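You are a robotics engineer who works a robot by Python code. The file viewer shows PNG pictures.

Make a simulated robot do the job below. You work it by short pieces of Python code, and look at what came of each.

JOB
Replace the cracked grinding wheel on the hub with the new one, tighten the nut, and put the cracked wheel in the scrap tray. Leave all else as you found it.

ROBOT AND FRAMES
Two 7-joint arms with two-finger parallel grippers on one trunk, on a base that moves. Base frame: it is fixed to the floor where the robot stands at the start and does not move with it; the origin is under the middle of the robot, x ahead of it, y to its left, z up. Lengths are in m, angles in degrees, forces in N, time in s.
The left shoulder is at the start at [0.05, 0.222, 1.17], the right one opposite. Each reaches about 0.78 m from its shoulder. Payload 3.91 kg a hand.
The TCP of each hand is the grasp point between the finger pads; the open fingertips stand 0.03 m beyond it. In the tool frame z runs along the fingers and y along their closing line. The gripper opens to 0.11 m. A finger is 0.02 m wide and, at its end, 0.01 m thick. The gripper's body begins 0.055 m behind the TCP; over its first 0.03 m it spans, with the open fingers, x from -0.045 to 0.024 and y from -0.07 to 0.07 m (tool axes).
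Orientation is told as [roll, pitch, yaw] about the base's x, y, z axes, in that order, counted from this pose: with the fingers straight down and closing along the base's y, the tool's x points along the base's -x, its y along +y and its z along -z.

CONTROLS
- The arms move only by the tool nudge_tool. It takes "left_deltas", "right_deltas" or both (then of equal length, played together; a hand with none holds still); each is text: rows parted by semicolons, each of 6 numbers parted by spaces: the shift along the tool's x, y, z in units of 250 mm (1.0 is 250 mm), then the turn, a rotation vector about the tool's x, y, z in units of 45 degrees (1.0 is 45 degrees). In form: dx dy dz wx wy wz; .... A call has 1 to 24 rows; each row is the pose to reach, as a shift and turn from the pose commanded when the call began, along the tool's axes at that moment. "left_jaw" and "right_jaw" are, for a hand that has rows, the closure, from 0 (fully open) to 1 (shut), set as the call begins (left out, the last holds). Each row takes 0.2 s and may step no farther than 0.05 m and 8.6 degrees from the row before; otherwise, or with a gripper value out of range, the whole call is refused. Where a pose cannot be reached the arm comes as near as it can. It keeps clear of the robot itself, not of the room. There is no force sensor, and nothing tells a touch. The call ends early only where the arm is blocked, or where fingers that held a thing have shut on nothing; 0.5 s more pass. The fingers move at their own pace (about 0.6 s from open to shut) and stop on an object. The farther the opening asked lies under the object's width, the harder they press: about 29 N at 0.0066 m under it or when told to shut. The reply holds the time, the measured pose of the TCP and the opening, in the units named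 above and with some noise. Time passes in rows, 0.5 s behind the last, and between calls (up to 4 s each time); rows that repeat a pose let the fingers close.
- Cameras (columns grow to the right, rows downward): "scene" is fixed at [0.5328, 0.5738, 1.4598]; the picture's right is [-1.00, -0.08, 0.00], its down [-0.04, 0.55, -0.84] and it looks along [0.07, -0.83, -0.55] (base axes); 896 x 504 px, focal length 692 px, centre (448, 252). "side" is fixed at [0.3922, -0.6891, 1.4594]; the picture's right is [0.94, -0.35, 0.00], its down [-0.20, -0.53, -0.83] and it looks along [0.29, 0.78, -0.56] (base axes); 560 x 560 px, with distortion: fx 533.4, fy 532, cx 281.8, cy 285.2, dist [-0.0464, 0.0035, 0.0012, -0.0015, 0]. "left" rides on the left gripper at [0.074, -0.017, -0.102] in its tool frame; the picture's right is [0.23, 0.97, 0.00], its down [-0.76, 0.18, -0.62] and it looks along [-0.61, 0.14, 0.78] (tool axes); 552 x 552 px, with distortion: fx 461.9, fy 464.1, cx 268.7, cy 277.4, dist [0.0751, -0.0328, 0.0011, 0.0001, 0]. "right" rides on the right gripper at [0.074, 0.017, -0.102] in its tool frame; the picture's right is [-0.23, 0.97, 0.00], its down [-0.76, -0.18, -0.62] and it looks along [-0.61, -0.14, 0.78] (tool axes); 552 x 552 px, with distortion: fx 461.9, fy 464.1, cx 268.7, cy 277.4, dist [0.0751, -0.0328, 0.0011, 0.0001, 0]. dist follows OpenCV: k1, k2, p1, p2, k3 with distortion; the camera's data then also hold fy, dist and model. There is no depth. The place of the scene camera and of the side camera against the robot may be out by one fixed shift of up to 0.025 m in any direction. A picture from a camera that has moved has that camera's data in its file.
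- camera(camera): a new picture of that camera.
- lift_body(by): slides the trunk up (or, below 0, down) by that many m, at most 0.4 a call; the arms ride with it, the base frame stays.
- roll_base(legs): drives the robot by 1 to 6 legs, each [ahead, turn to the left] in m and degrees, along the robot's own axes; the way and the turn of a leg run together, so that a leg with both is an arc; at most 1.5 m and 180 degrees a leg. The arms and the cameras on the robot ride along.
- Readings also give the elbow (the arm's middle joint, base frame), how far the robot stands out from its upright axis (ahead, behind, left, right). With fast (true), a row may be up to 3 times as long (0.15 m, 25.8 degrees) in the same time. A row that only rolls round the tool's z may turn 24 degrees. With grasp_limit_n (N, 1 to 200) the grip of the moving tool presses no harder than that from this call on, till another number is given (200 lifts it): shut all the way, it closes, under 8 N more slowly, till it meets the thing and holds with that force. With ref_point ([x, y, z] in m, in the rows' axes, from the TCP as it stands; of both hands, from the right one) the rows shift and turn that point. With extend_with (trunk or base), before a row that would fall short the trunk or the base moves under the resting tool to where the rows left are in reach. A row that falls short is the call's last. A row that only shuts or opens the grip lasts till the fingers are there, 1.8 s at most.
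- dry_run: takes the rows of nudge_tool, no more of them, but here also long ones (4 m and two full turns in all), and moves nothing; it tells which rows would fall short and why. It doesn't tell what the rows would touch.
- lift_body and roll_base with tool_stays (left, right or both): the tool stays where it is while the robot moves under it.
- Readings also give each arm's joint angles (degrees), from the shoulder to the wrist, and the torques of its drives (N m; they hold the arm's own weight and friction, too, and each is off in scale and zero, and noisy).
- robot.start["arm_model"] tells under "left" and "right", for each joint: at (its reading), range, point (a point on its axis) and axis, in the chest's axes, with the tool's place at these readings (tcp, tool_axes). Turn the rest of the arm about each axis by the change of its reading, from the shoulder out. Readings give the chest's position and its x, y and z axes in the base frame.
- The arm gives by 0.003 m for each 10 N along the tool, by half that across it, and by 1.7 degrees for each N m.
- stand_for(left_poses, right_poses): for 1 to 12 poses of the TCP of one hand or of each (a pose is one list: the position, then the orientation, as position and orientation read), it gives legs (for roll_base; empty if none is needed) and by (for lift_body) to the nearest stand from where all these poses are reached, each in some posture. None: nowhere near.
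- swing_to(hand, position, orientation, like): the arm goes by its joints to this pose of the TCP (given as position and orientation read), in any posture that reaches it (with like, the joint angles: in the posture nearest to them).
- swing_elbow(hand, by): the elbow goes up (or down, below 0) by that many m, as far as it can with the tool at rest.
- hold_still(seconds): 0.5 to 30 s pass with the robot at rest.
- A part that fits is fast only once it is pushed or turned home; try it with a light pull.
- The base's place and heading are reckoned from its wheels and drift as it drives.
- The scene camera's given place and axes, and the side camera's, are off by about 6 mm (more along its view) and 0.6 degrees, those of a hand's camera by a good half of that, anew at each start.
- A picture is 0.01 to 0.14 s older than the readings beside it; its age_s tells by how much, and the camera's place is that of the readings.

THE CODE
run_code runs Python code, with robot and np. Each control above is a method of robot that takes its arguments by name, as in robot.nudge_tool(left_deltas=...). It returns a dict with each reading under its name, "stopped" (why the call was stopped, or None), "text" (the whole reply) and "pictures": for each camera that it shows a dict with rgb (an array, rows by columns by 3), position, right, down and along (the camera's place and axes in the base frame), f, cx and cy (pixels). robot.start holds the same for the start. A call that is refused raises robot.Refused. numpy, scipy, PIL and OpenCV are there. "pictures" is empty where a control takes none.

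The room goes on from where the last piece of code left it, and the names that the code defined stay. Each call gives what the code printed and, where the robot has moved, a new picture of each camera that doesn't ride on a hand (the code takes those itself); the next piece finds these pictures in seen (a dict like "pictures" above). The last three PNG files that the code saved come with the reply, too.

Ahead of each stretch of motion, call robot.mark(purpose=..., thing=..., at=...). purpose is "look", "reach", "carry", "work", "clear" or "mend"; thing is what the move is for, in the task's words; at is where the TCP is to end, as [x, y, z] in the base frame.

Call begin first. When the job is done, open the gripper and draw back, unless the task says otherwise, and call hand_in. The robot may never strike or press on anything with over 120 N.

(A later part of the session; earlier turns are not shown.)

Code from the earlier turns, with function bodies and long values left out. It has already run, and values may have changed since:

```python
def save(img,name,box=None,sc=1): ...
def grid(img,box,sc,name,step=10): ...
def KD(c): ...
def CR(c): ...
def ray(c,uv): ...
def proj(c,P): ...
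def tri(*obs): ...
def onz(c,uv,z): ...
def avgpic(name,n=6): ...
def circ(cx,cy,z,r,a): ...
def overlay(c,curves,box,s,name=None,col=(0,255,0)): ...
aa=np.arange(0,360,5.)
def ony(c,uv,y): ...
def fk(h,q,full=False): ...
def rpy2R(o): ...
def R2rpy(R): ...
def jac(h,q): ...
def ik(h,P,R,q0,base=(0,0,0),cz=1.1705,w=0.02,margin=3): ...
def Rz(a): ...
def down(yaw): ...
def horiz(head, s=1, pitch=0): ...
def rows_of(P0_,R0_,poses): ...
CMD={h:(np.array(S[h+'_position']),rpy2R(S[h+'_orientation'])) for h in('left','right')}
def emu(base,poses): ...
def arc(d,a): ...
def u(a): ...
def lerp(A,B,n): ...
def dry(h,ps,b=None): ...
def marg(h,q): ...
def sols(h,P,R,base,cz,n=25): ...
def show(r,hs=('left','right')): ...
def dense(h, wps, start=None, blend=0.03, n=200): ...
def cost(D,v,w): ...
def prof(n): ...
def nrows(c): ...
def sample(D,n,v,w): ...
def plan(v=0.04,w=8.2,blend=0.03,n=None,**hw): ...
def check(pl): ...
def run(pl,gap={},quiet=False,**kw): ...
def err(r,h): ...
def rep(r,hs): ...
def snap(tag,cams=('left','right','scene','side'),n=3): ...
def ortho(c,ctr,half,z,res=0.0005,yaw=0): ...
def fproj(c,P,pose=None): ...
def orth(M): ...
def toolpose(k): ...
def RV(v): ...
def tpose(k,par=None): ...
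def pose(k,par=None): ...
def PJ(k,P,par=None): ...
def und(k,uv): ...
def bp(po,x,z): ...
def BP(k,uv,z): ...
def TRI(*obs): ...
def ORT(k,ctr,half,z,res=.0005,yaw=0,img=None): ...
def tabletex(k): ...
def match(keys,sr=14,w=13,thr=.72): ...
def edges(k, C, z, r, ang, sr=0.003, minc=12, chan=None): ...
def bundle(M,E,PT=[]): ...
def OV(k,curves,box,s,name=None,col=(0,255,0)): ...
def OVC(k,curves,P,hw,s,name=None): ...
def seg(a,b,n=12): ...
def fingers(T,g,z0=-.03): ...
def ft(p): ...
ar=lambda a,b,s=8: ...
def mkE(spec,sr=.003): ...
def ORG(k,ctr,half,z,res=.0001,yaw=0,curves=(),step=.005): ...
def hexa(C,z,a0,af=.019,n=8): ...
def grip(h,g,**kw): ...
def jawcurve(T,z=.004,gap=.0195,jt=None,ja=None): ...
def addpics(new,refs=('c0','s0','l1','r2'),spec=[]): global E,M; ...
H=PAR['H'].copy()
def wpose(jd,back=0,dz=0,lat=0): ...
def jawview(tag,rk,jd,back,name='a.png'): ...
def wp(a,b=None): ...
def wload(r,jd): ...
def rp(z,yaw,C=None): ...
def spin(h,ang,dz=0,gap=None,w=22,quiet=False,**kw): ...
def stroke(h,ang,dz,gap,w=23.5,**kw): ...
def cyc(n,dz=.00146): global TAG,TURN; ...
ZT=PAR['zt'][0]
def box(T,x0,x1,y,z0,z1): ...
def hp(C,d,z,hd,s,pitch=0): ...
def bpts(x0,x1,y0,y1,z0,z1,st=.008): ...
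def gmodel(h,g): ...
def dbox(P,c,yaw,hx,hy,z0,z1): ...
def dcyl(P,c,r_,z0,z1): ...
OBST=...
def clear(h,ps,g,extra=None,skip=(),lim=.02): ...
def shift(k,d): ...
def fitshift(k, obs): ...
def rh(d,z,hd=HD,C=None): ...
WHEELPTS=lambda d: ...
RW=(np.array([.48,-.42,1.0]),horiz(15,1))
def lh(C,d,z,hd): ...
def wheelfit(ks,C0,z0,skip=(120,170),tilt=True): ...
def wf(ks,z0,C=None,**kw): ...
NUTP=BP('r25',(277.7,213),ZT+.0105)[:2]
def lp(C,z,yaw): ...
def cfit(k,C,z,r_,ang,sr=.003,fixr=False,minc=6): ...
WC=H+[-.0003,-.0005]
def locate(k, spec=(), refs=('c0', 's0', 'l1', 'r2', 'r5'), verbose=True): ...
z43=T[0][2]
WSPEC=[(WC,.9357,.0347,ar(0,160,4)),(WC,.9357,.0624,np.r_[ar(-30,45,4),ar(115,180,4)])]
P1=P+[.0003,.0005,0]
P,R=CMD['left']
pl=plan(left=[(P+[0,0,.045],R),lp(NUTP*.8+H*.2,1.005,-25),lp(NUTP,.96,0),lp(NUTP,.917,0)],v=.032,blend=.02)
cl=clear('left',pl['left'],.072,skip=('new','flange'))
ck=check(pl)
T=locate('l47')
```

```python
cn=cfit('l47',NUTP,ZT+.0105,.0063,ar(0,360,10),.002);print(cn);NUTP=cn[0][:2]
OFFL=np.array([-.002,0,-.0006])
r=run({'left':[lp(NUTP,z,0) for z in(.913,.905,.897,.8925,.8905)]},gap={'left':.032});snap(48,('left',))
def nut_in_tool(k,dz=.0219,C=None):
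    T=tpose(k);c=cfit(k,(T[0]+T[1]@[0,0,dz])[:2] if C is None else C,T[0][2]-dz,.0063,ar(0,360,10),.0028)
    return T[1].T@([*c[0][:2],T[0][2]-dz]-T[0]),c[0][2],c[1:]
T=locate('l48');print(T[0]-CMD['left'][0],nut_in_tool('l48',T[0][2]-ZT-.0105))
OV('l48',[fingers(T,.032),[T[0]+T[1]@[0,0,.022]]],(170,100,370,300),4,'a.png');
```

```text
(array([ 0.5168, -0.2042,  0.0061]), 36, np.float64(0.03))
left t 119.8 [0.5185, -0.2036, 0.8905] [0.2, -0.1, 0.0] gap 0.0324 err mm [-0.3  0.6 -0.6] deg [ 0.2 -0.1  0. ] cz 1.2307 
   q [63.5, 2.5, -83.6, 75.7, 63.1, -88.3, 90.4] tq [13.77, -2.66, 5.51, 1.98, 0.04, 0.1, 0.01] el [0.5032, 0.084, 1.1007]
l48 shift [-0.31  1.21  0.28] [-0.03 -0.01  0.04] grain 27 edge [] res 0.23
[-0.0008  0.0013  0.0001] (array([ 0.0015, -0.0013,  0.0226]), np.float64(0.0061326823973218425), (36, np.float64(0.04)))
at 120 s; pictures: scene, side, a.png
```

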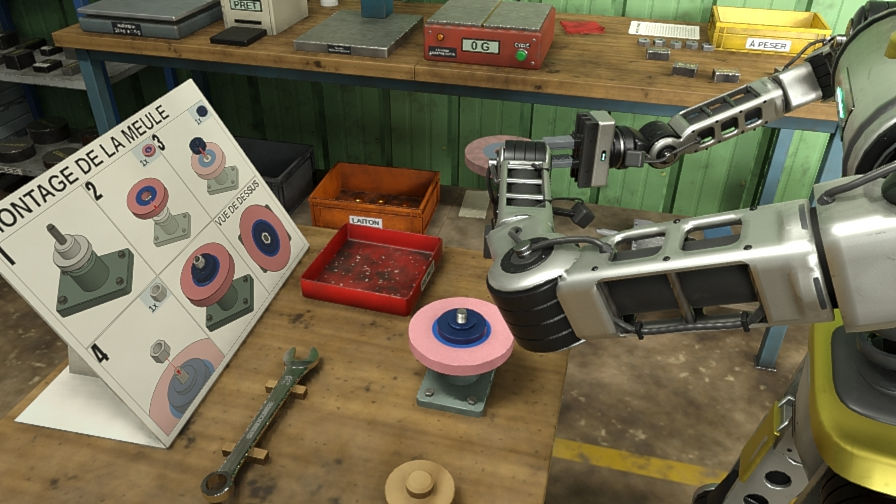

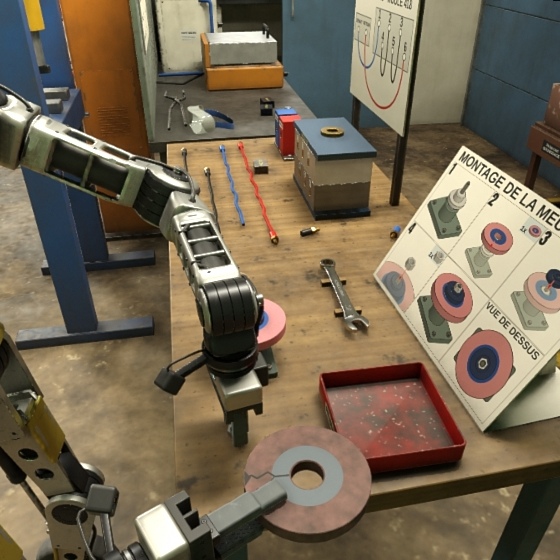

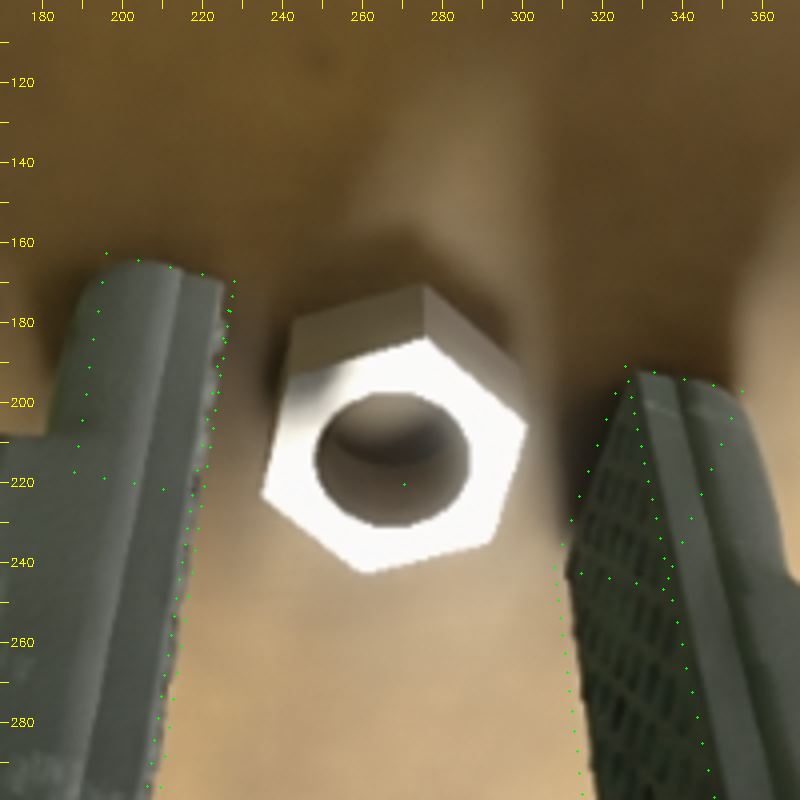

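```python
P,R=CMD['left'];P=P+[-.0014,-.001,0]
r=run({'left':[(P,R)]},quiet=True)
r=grip('left',0);snap(49,('left',))
assert .017<r['left_finger_gap']<.02
T=locate('l49');NT=nut_in_tool('l49',T[0][2]-ZT-.0105);print(NT);NT=NT[0]
NY=76;OFFL=np.array([.001,.002,0])
def np_(z,yaw): 
    p,R_=lp(H,z,yaw);return (p-R_@[NT[0],NT[1],0],R_)
pl=plan(left=[(P+[0,0,.07],R),lp(NUTP*.55+H*.45,1.012,35),np_(1.012,NY),np_(1.001,NY)],v=.028,blend=.02)
cl=clear('left',pl['left'],.019,circ(0,0,.033,.011,aa[::3]),skip=('new','flange','nut','table'));ck=check(pl);print(ck,cl)
assert 'every' in ck and min(v[0] for v in cl.values())>3
robot.mark(purpose='carry',thing='nut',at=[*H,.991])
r=run(pl);snap(50,('left','side','scene'))
def wspec(yaw): 
    b=yaw+180;return [(WC,.9357,.0347,ar(b-70,b+70,4)),(WC,.9357,.0624,np.r_[ar(b-100,b-35,4),ar(b+35,b+100,4)])]
T=locate('l50',wspec(NY));print(T[0]-CMD['left'][0],R2rpy(T[1]));n_=nut_in_tool('l50',NT[2]);print(n_)
nb=T[0]+T[1]@(n_[0]+[0,0,.0105]);print('nut bottom',(nb[:2]-H)*1000,nb[2])
cur=[hexa(nb,nb[2],NY),hexa(nb,nb[2]+.0105,NY),circ(*H,.9633,.005,aa[::4]),circ(*H,.9502,.006,aa[::4])]
save(np.hstack([OV('l50',cur,(170,80,370,280),4.5),OVC('s50',cur,[*H,.962],30,15)]),'a.png')
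```

```text
left t 121.2 [0.5174, -0.2034, 0.8916] [0.2, -0.1, 0.0] gap 0.0182 err mm [-0.   1.8  0.5] deg [ 0.2 -0.1  0. ] cz 1.2307 
   q [63.5, 2.4, -83.6, 75.9, 63.1, -88.4, 90.7] tq [13.93, -3.03, 5.51, 2.25, 0.05, 0.03, 0.08] el [0.5032, 0.084, 1.1007]
l49 shift [-0.58  0.7   0.57] [-0.03 -0.    0.03] grain 30 edge [] res 0.24
(array([-0.    ,  0.    ,  0.0229]), np.float64(0.006159871172429206), (36, np.float64(0.03)))
14 rows: every row is in reach {('load', 'hub'): (5.3, 14), ('fing', 'hub'): (8.1, 14)}
left t 124.5 [0.5823, -0.0556, 1.0005] [0.2, 0.0, 75.8] gap 0.0182 err mm [-0.3  1.4 -0.5] deg [ 0.05  0.19 -0.2 ] cz 1.2312 
   q [67.5, 30.0, -68.5, 100.1, 72.3, -102.5, 158.6] tq [13.98, -0.03, 5.7, 1.76, 0.03, 0.07, 0.06] el [0.5282, 0.2197, 1.1355]
l50 shift [ 0.88 -0.77  1.1 ] [-0.03 -0.01 -0.07] grain 29 edge [35, 30] res 0.34
[0.0009 0.0006 0.0011] [ 0.1783  0.0248 75.7359]
(array([0.0001, 0.0001, 0.0229]), np.float64(0.006246013021889533), (34, np.float64(0.04)))
nut bottom [-0.2779 -1.4892] 0.9686691099773221
at 124 s; pictures: scene, side, a.png
```

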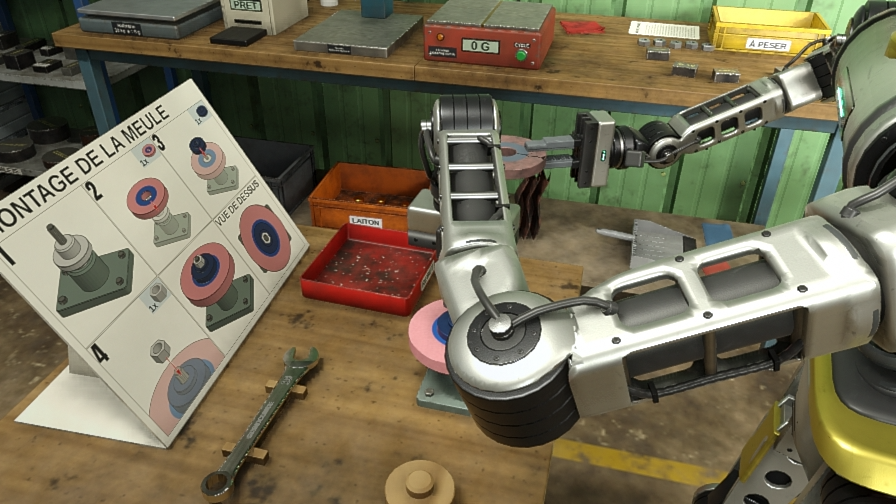

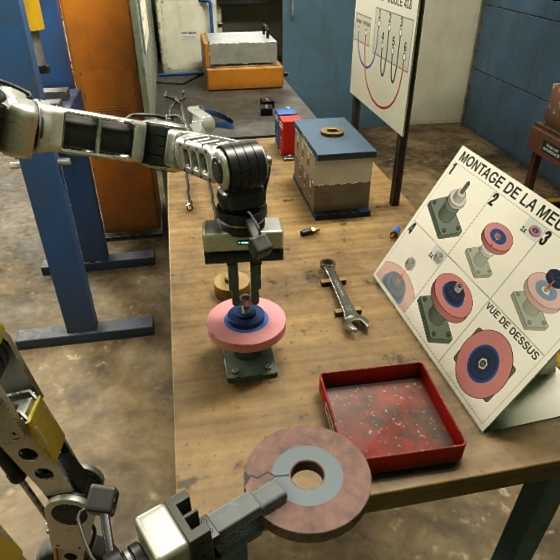

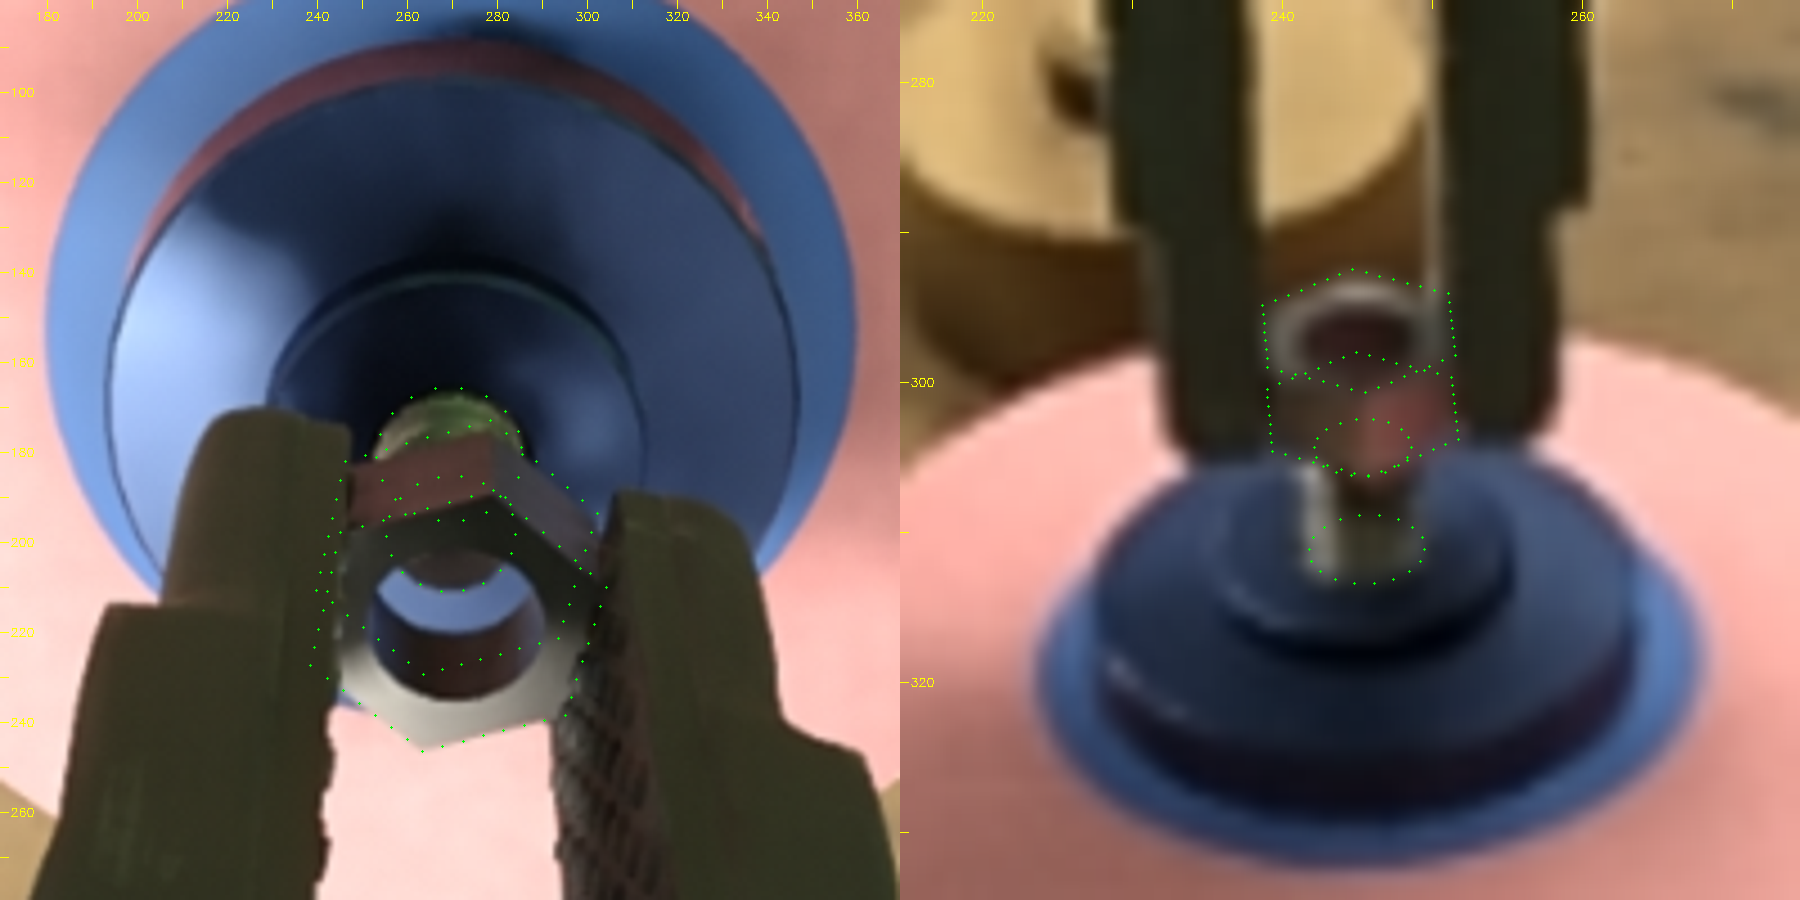

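```python
P,R=CMD['left'];P1=P+np.r_[H-nb[:2],0]
r=run({'left':[(P1-[0,0,z],R) for z in(.0015,.004)]});snap(51,('left','side'))
def nutview(tag,yaw,prev=None):
    k='l%d'%tag;T=locate(k,wspec(yaw));nb=T[0]+T[1]@(NT+[0,0,.0105]);print('nut bottom',((nb[:2]-H)*1000).round(2),nb[2].round(4),'hand-cmd',((T[0]-CMD['left'][0])*1000).round(1))
    cur=[circ(*H,.9633,.005,aa[::4]),circ(*H,.9502,.006,aa[::4])]
    save(np.hstack([OV(kk,cur if kk==k else [],(200,120,340,260),5) for kk in([prev] if prev else [])+[k]]),'a.png');return nb
nb=nutview(51,NY,'l50')
```

```text
left t 125.4 [0.5844, -0.0556, 0.9958] [0.1, 0.0, 76.2] gap 0.0182 err mm [ 1.5 -0.1 -1.2] deg [0.02 0.1  0.2 ] cz 1.2311 
   q [67.0, 30.1, -68.7, 99.9, 71.9, -102.0, 158.7] tq [13.95, -0.4, 5.97, 1.29, -0.03, 0.07, 0.05] el [0.5297, 0.2235, 1.1309]
l51 shift [-0.59 -0.52  1.53] [-0.04  0.04 -0.04] grain 23 edge [35, 30] res 0.33
nut bottom [ 0.43 -0.56] 0.9639 hand-cmd [ 1.2 -0.   0.3]
at 125 s; pictures: scene, side, a.png
```

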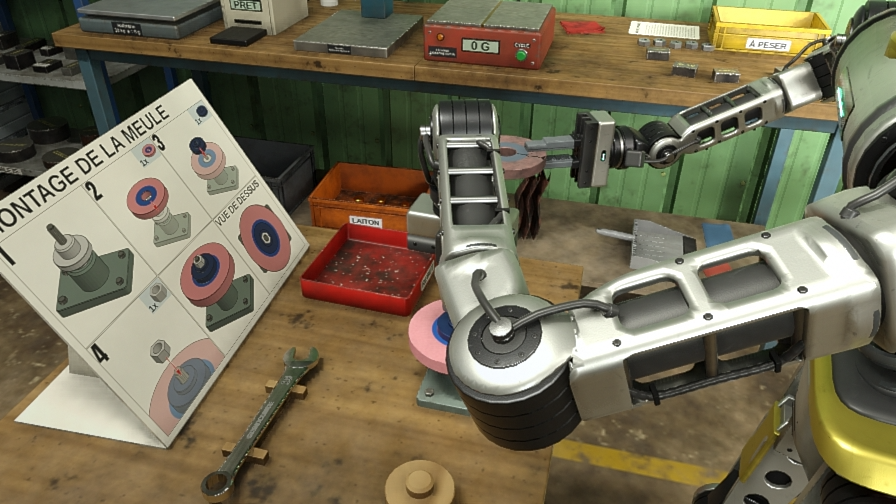

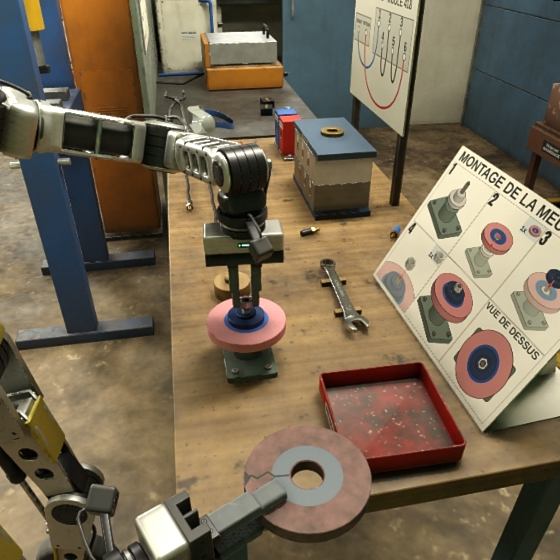

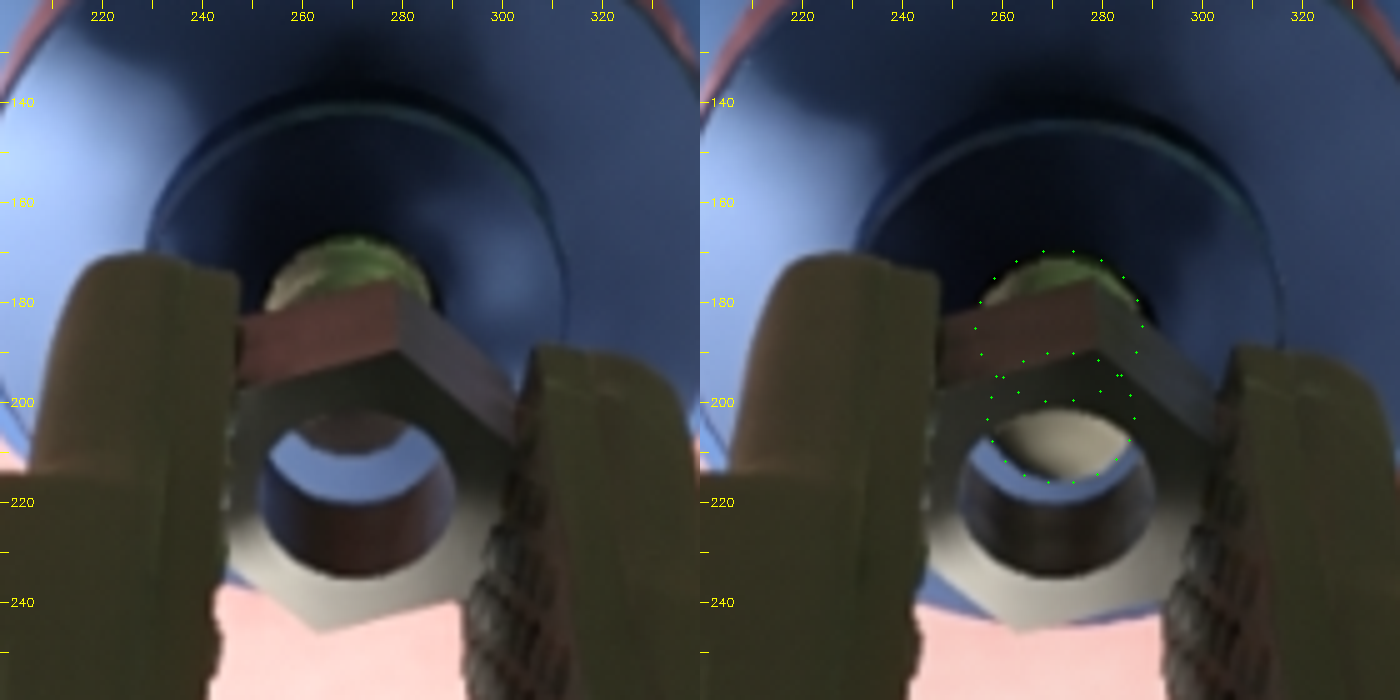

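```python
P,R=CMD['left'];P1=P+[-.0003,.0004,0]
robot.mark(purpose='work',thing='nut',at=[*H,.984])
r=run({'left':[(P1-[0,0,z],R) for z in(.001,.003,.005,.0062)]});snap(52,('left','side'))
nb=nutview(52,NY,'l51')
```

```text
left t 126.4 [0.5831, -0.0544, 0.991] [0.0, 0.2, 76.3] gap 0.0182 err mm [0.5 0.7 0.2] deg [-0.19  0.05  0.3 ] cz 1.2311 
   q [66.3, 30.4, -68.9, 100.2, 71.2, -101.4, 158.7] tq [12.71, -0.01, 4.84, 1.74, 0.48, -0.49, 0.08] el [0.5271, 0.226, 1.1316]
l52 shift [ 0.89 -0.74  0.81] [-0.04 -0.01 -0.03] grain 12 edge [35, 31] res 0.3
nut bottom [ 0.08 -0.61] 0.9584 hand-cmd [ 1.1 -0.4  1.1]
at 126 s; pictures: scene, side, a.png
```

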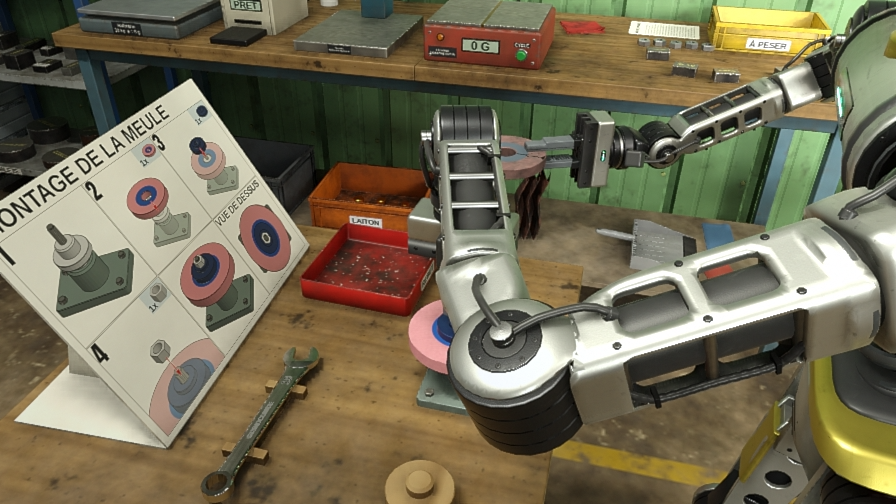

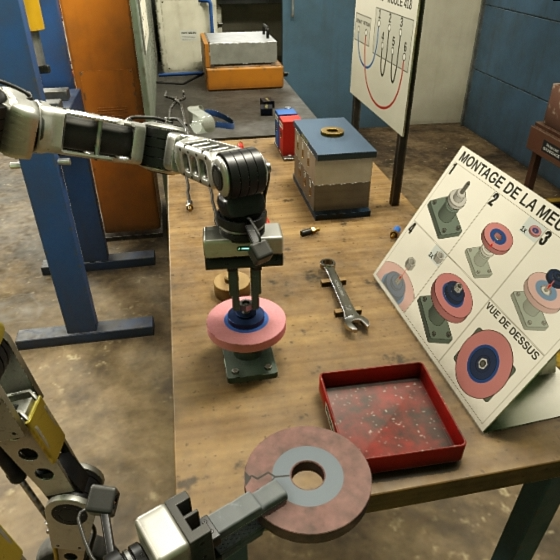

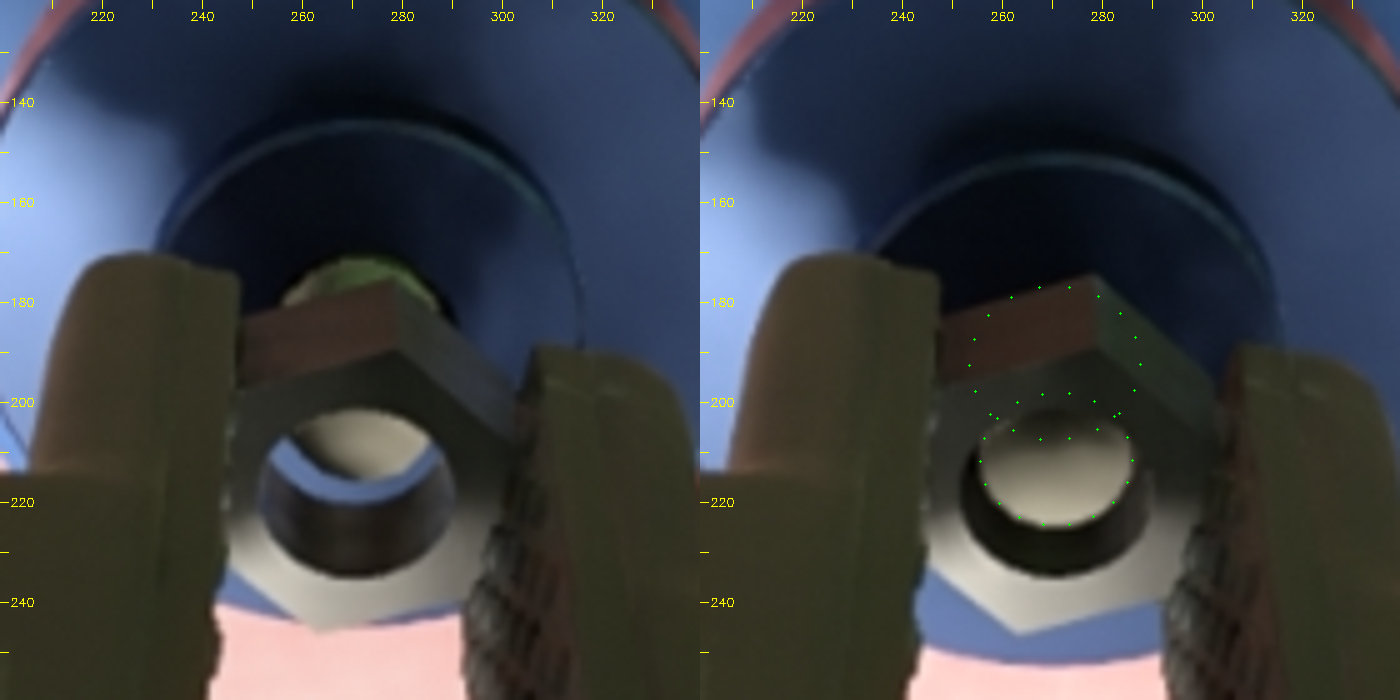

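```python
r=spin('left',-315,-.0016,w=20);snap(53,('left','side'))
nb=nutview(53,NY-315,'l52')
```

```text
left t 130.2 [0.5833, -0.0551, 0.9896] [0.3, -0.1, 120.9] gap 0.0182 err mm [0.7 0.  0.4] deg [-0.07  0.31 -0.1 ] cz 1.2311 
   q [80.8, 32.9, -87.8, 99.8, 82.2, -88.4, -153.9] tq [13.92, 1.45, 5.79, 0.18, -0.26, -0.3, 0.04] el [0.5404, 0.2313, 1.1927]
l53 shift [ 0.54 -0.12  0.61] [ 0.   -0.04 -0.01] grain 3 edge [35, 31] res 0.22
nut bottom [ 0.28 -0.47] 0.957 hand-cmd [ 1.5 -0.3  1.2]
at 130 s; pictures: scene, side, a.png
```

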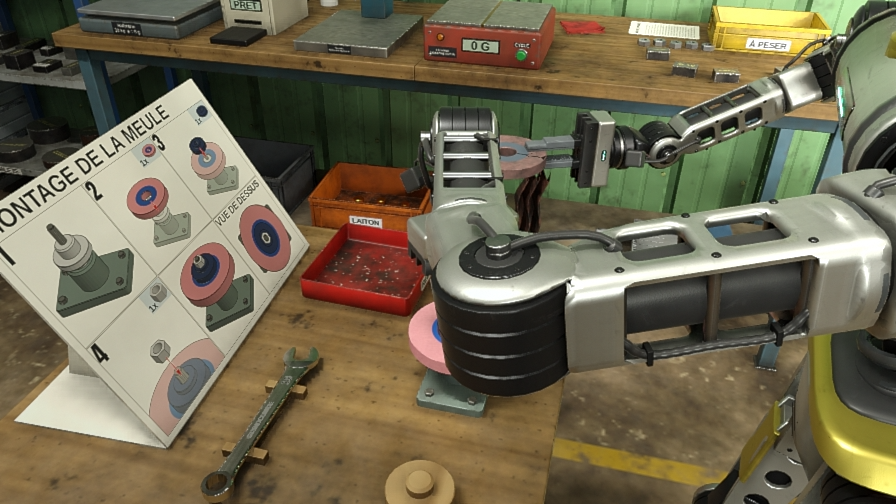

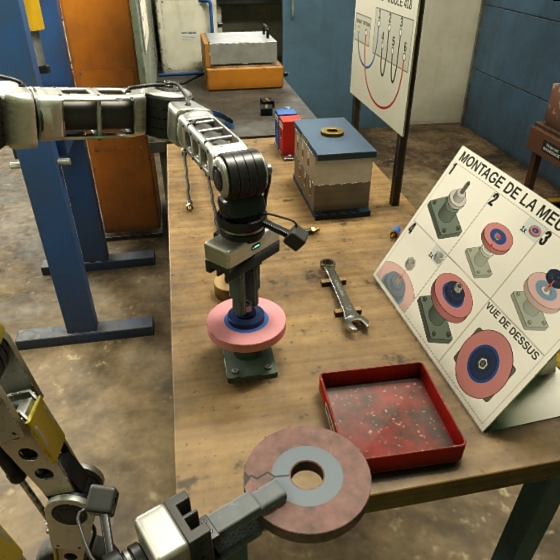

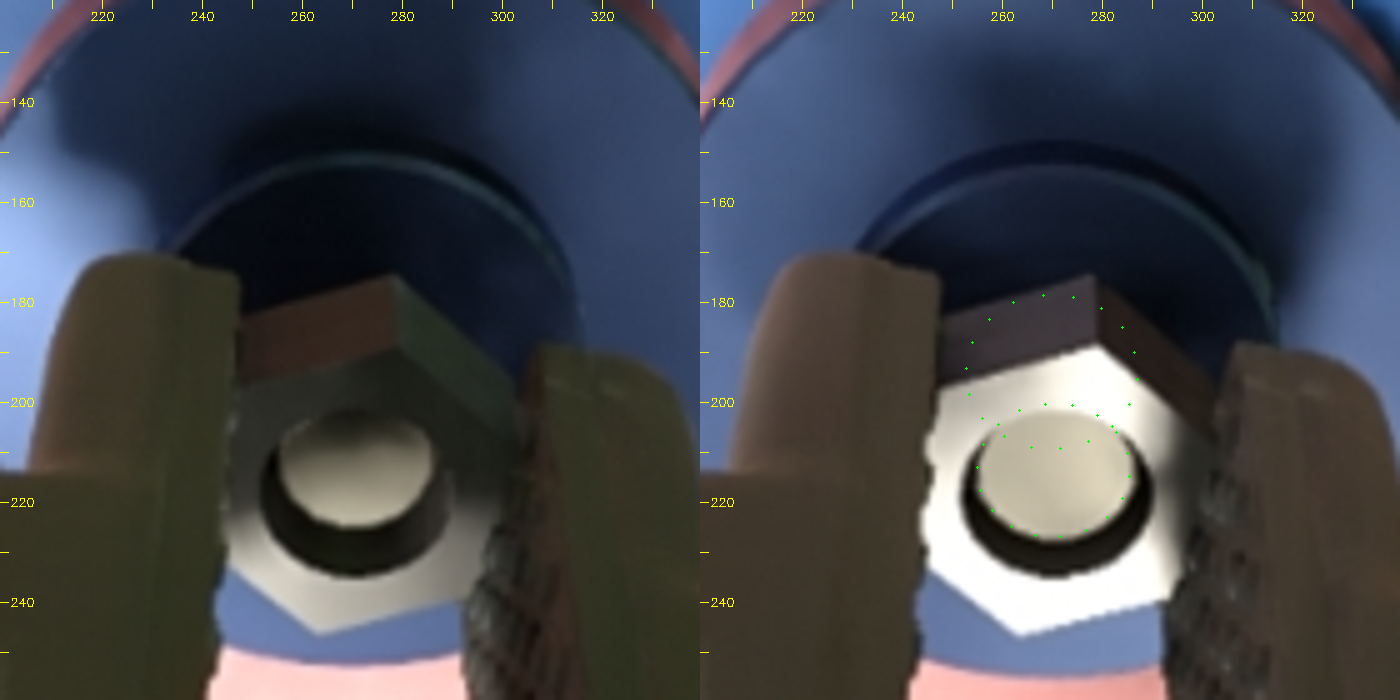

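```python
P,R=CMD['left'];PN=P.copy()
r=run({'left':[(P+[0,0,z],R) for z in(.0015,.0032)]});snap(54,('left',))
nb=nutview(54,NY-315,'l53')
```

```text
left t 130.8 [0.5833, -0.0551, 0.9896] [0.3, 0.0, 120.8] gap 0.0182 err mm [ 0.7  0.  -2.8] deg [-0.15  0.26 -0.2 ] cz 1.231 
   q [80.8, 32.9, -87.7, 100.0, 82.2, -88.5, -153.9] tq [16.31, 1.31, 7.27, 1.18, 0.24, -0.74, 0.1] el [0.5404, 0.2313, 1.1927]
l54 shift [ 0.44 -0.11  0.5 ] [ 0.05 -0.09 -0.01] grain 9 edge [35, 31] res 0.34
nut bottom [ 0.25 -0.47] 0.9569 hand-cmd [ 1.4 -0.3 -2.1]
at 131 s; pictures: scene, side, a.png
```

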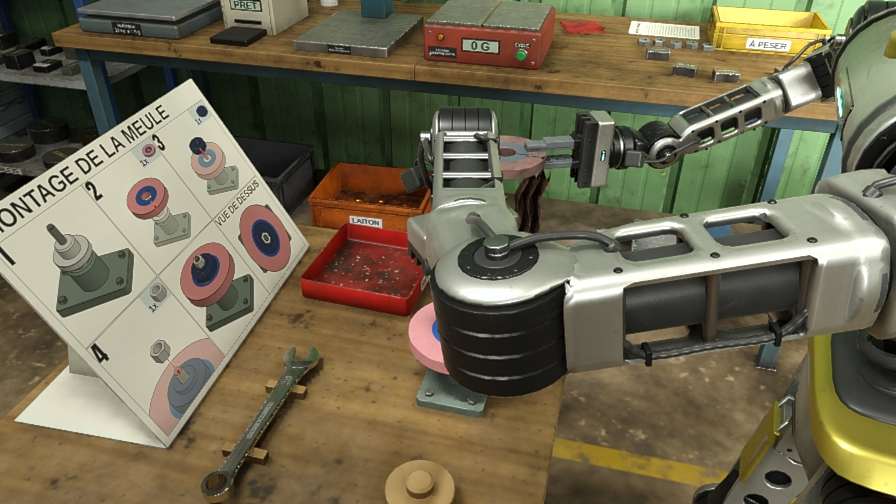

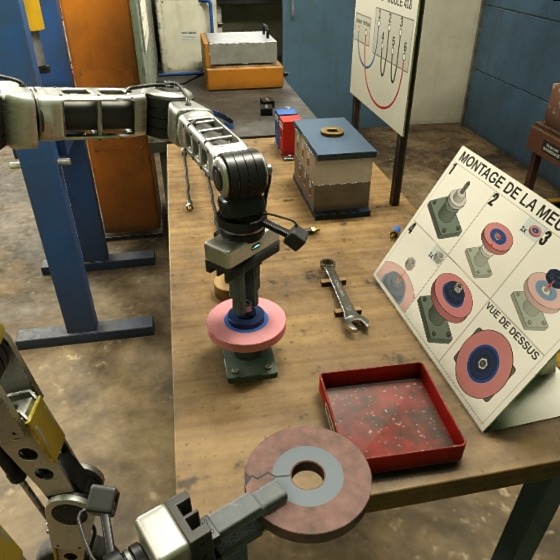

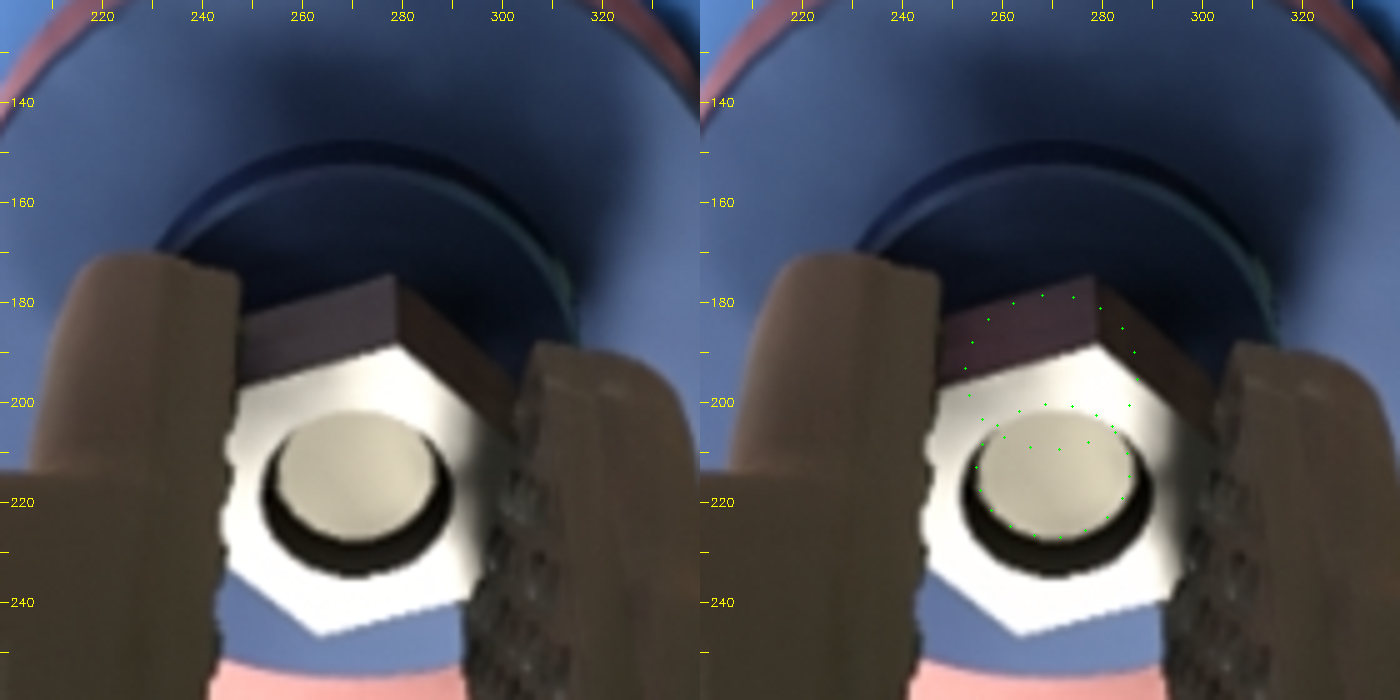

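```python
def stroke2(h,ang,dP,gap,w=23.5,first=None,**kw):
    P,R=CMD[h];P=P if first is None else first
    n=int(np.ceil(abs(ang)/w+1));v=np.ones(n);v[0]=v[-1]=.5;s=np.r_[0,np.cumsum(v)/v.sum()]
    return run({h:[(P+np.array(dP)*t,R@Rz(-ang*t)) for t in s]},gap={h:gap},quiet=True,**kw)
ON=315;TAG=55;ims=[]
for i in range(2):
    r=stroke2('left',300,[0,0,0],.032,first=PN+[0,0,.0008] if i==0 else None);snap(TAG,('left',),2);e0=err(r,'left')[0].round(1);a=OV('l%d'%TAG,[],(200,130,340,270),4);TAG+=1
    assert not r['stopped']
    r=stroke2('left',-300,[0,0,-.00146],0);ON+=300;snap(TAG,('left',),2);ims.append(np.vstack([a,OV('l%d'%TAG,[],(200,130,340,270),4)]));TAG+=1
    print(ON,e0,err(r,'left'),r['left_finger_gap'],r['left_joint torques'])
    if r['stopped'] or not .017<r['left_finger_gap']<.019:break
save(np.hstack(ims),'a.png')
save(np.vstack([np.hstack([OV(k,[],(255,185,305,240),7) for k in('r12','r13','r14','r16','r18')]),np.hstack([OV(k,[],(246,190,296,245),7) for k in('l52','l53','l56','l57','l58')])]),'b.png')
```

```text
615 [ 1.   0.4 -0.7] (array([ 0.1404,  0.0037, -1.44  ]), array([-0.1885,  0.1203, -0.2002])) 0.0184 [15.21, 1.17, 6.0, -0.08, -0.07, -0.9, 0.02]
915 [-0.1  0.3 -1. ] (array([-0.3596,  0.5037, -1.08  ]), array([0.0342, 0.1372, 0.0001])) 0.0184 [14.35, 0.26, 5.76, 0.09, 0.04, -0.51, 0.07]
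at 145 s; pictures: scene, side, a.png, b.png
```

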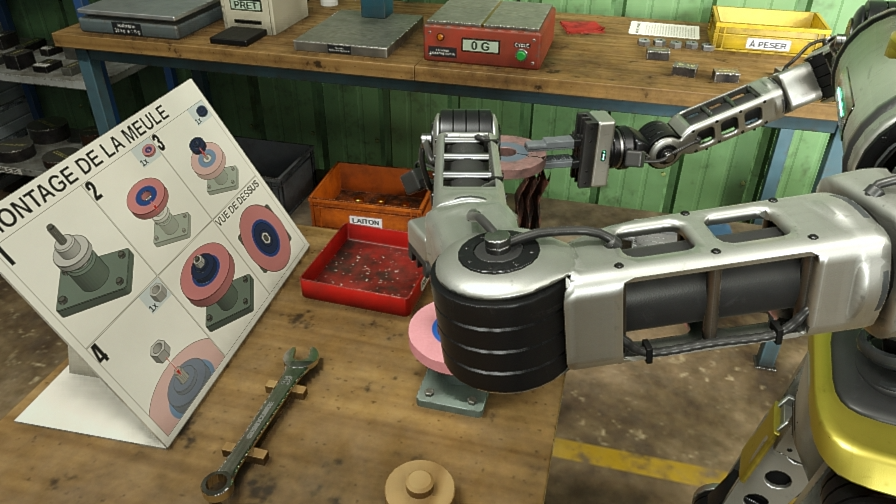

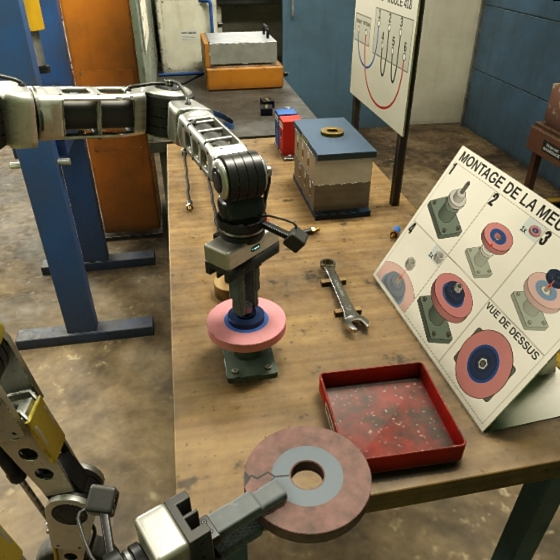

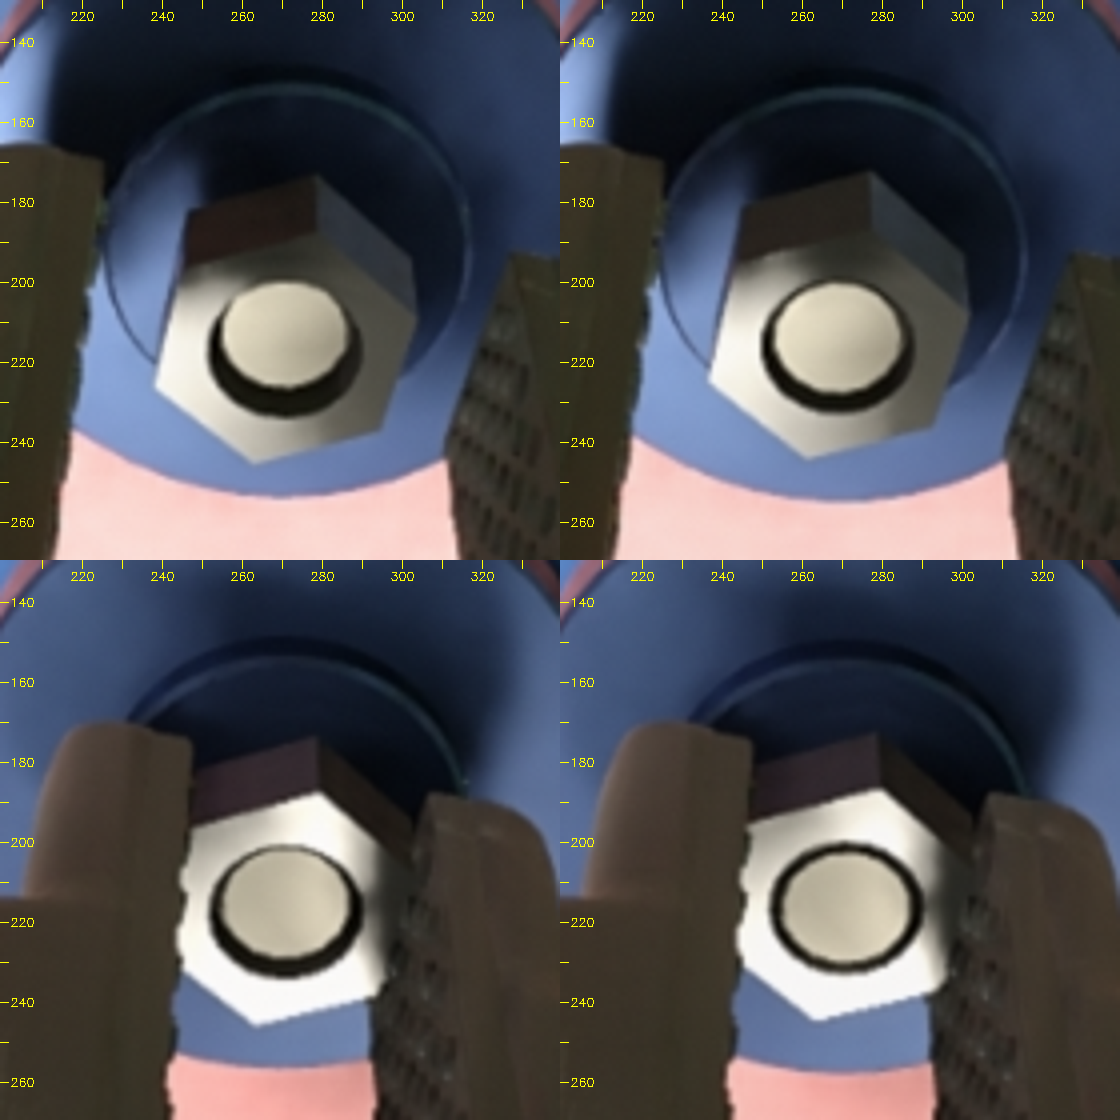

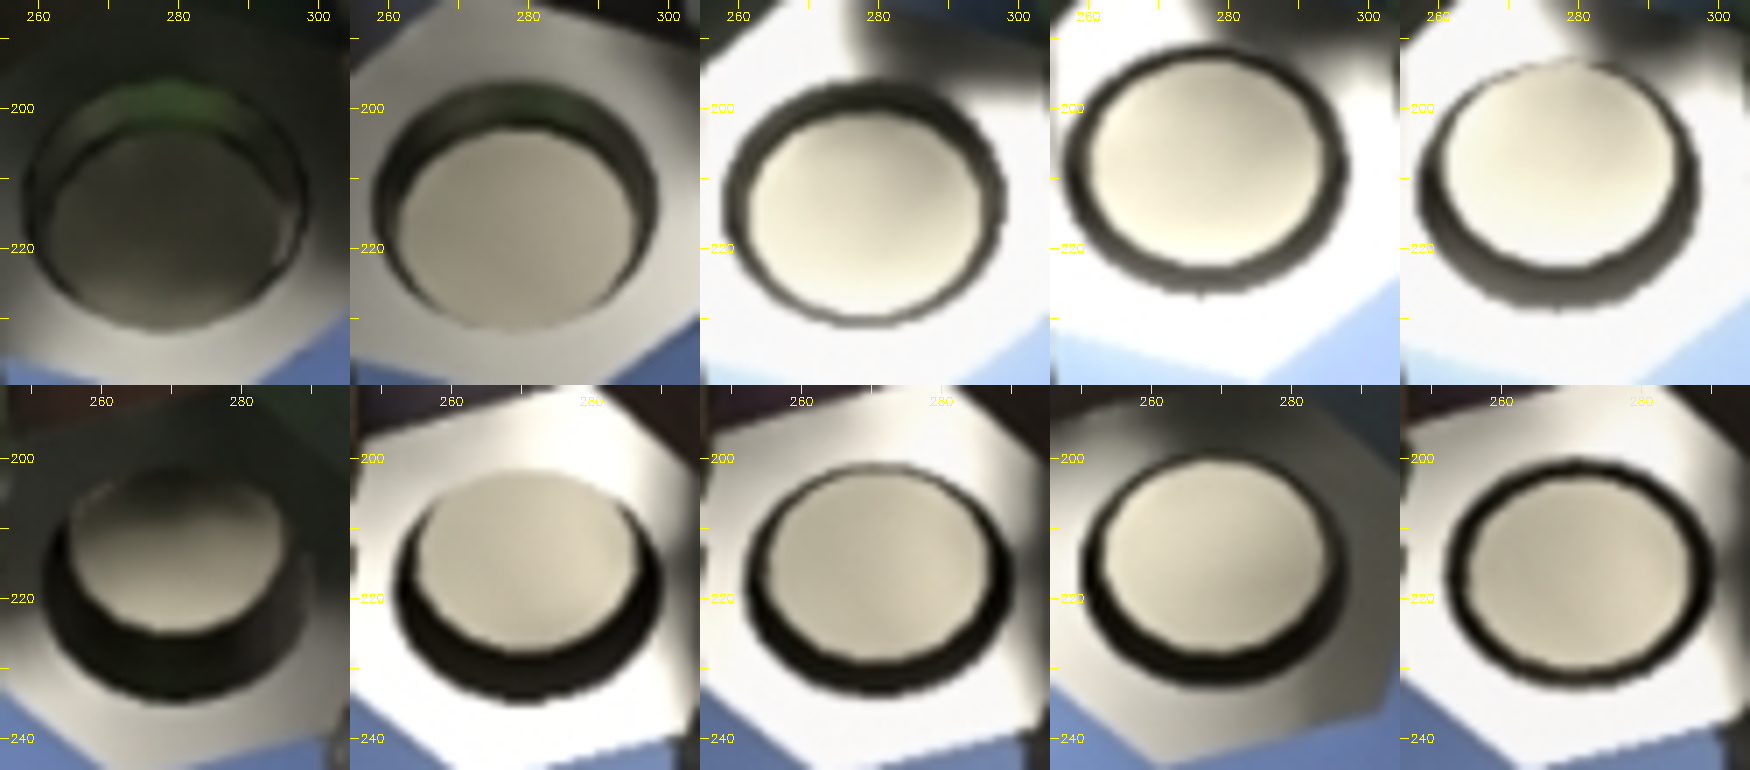

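```python
r=stroke2('left',300,[0,0,0],.032);r=stroke2('left',-300,[0,0,-.00146],0);ON+=300
print(ON,err(r,'left'),r['left_finger_gap'],r['left_joint torques'])
assert not r['stopped'] and .017<r['left_finger_gap']<.019
r=stroke2('left',300,[0,0,0],.032);r=stroke2('left',-140,[0,0,-.0007],0,w=20);ON+=140
print(ON,err(r,'left'),r['left_finger_gap'],r['left_joint torques']);snap(60,('left','side'))
save(np.hstack([OV('r12',[],(210,130,350,270),5),OV('l60',[],(200,130,340,270),5)]),'a.png')
```

```text
1215 (array([1.2404, 0.8037, 0.38  ]), array([0.1199, 0.1887, 0.0002])) 0.0181 [16.04, 0.01, 6.9, -0.11, -0.58, -0.05, 0.05]
1355 (array([ 0.4404, -1.2963, -1.32  ]), array([-0.3929, -0.075 , -0.4   ])) 0.0183 [13.49, 1.41, 4.89, 1.83, 0.48, -1.11, 0.02]
at 158 s; pictures: scene, side, a.png
```

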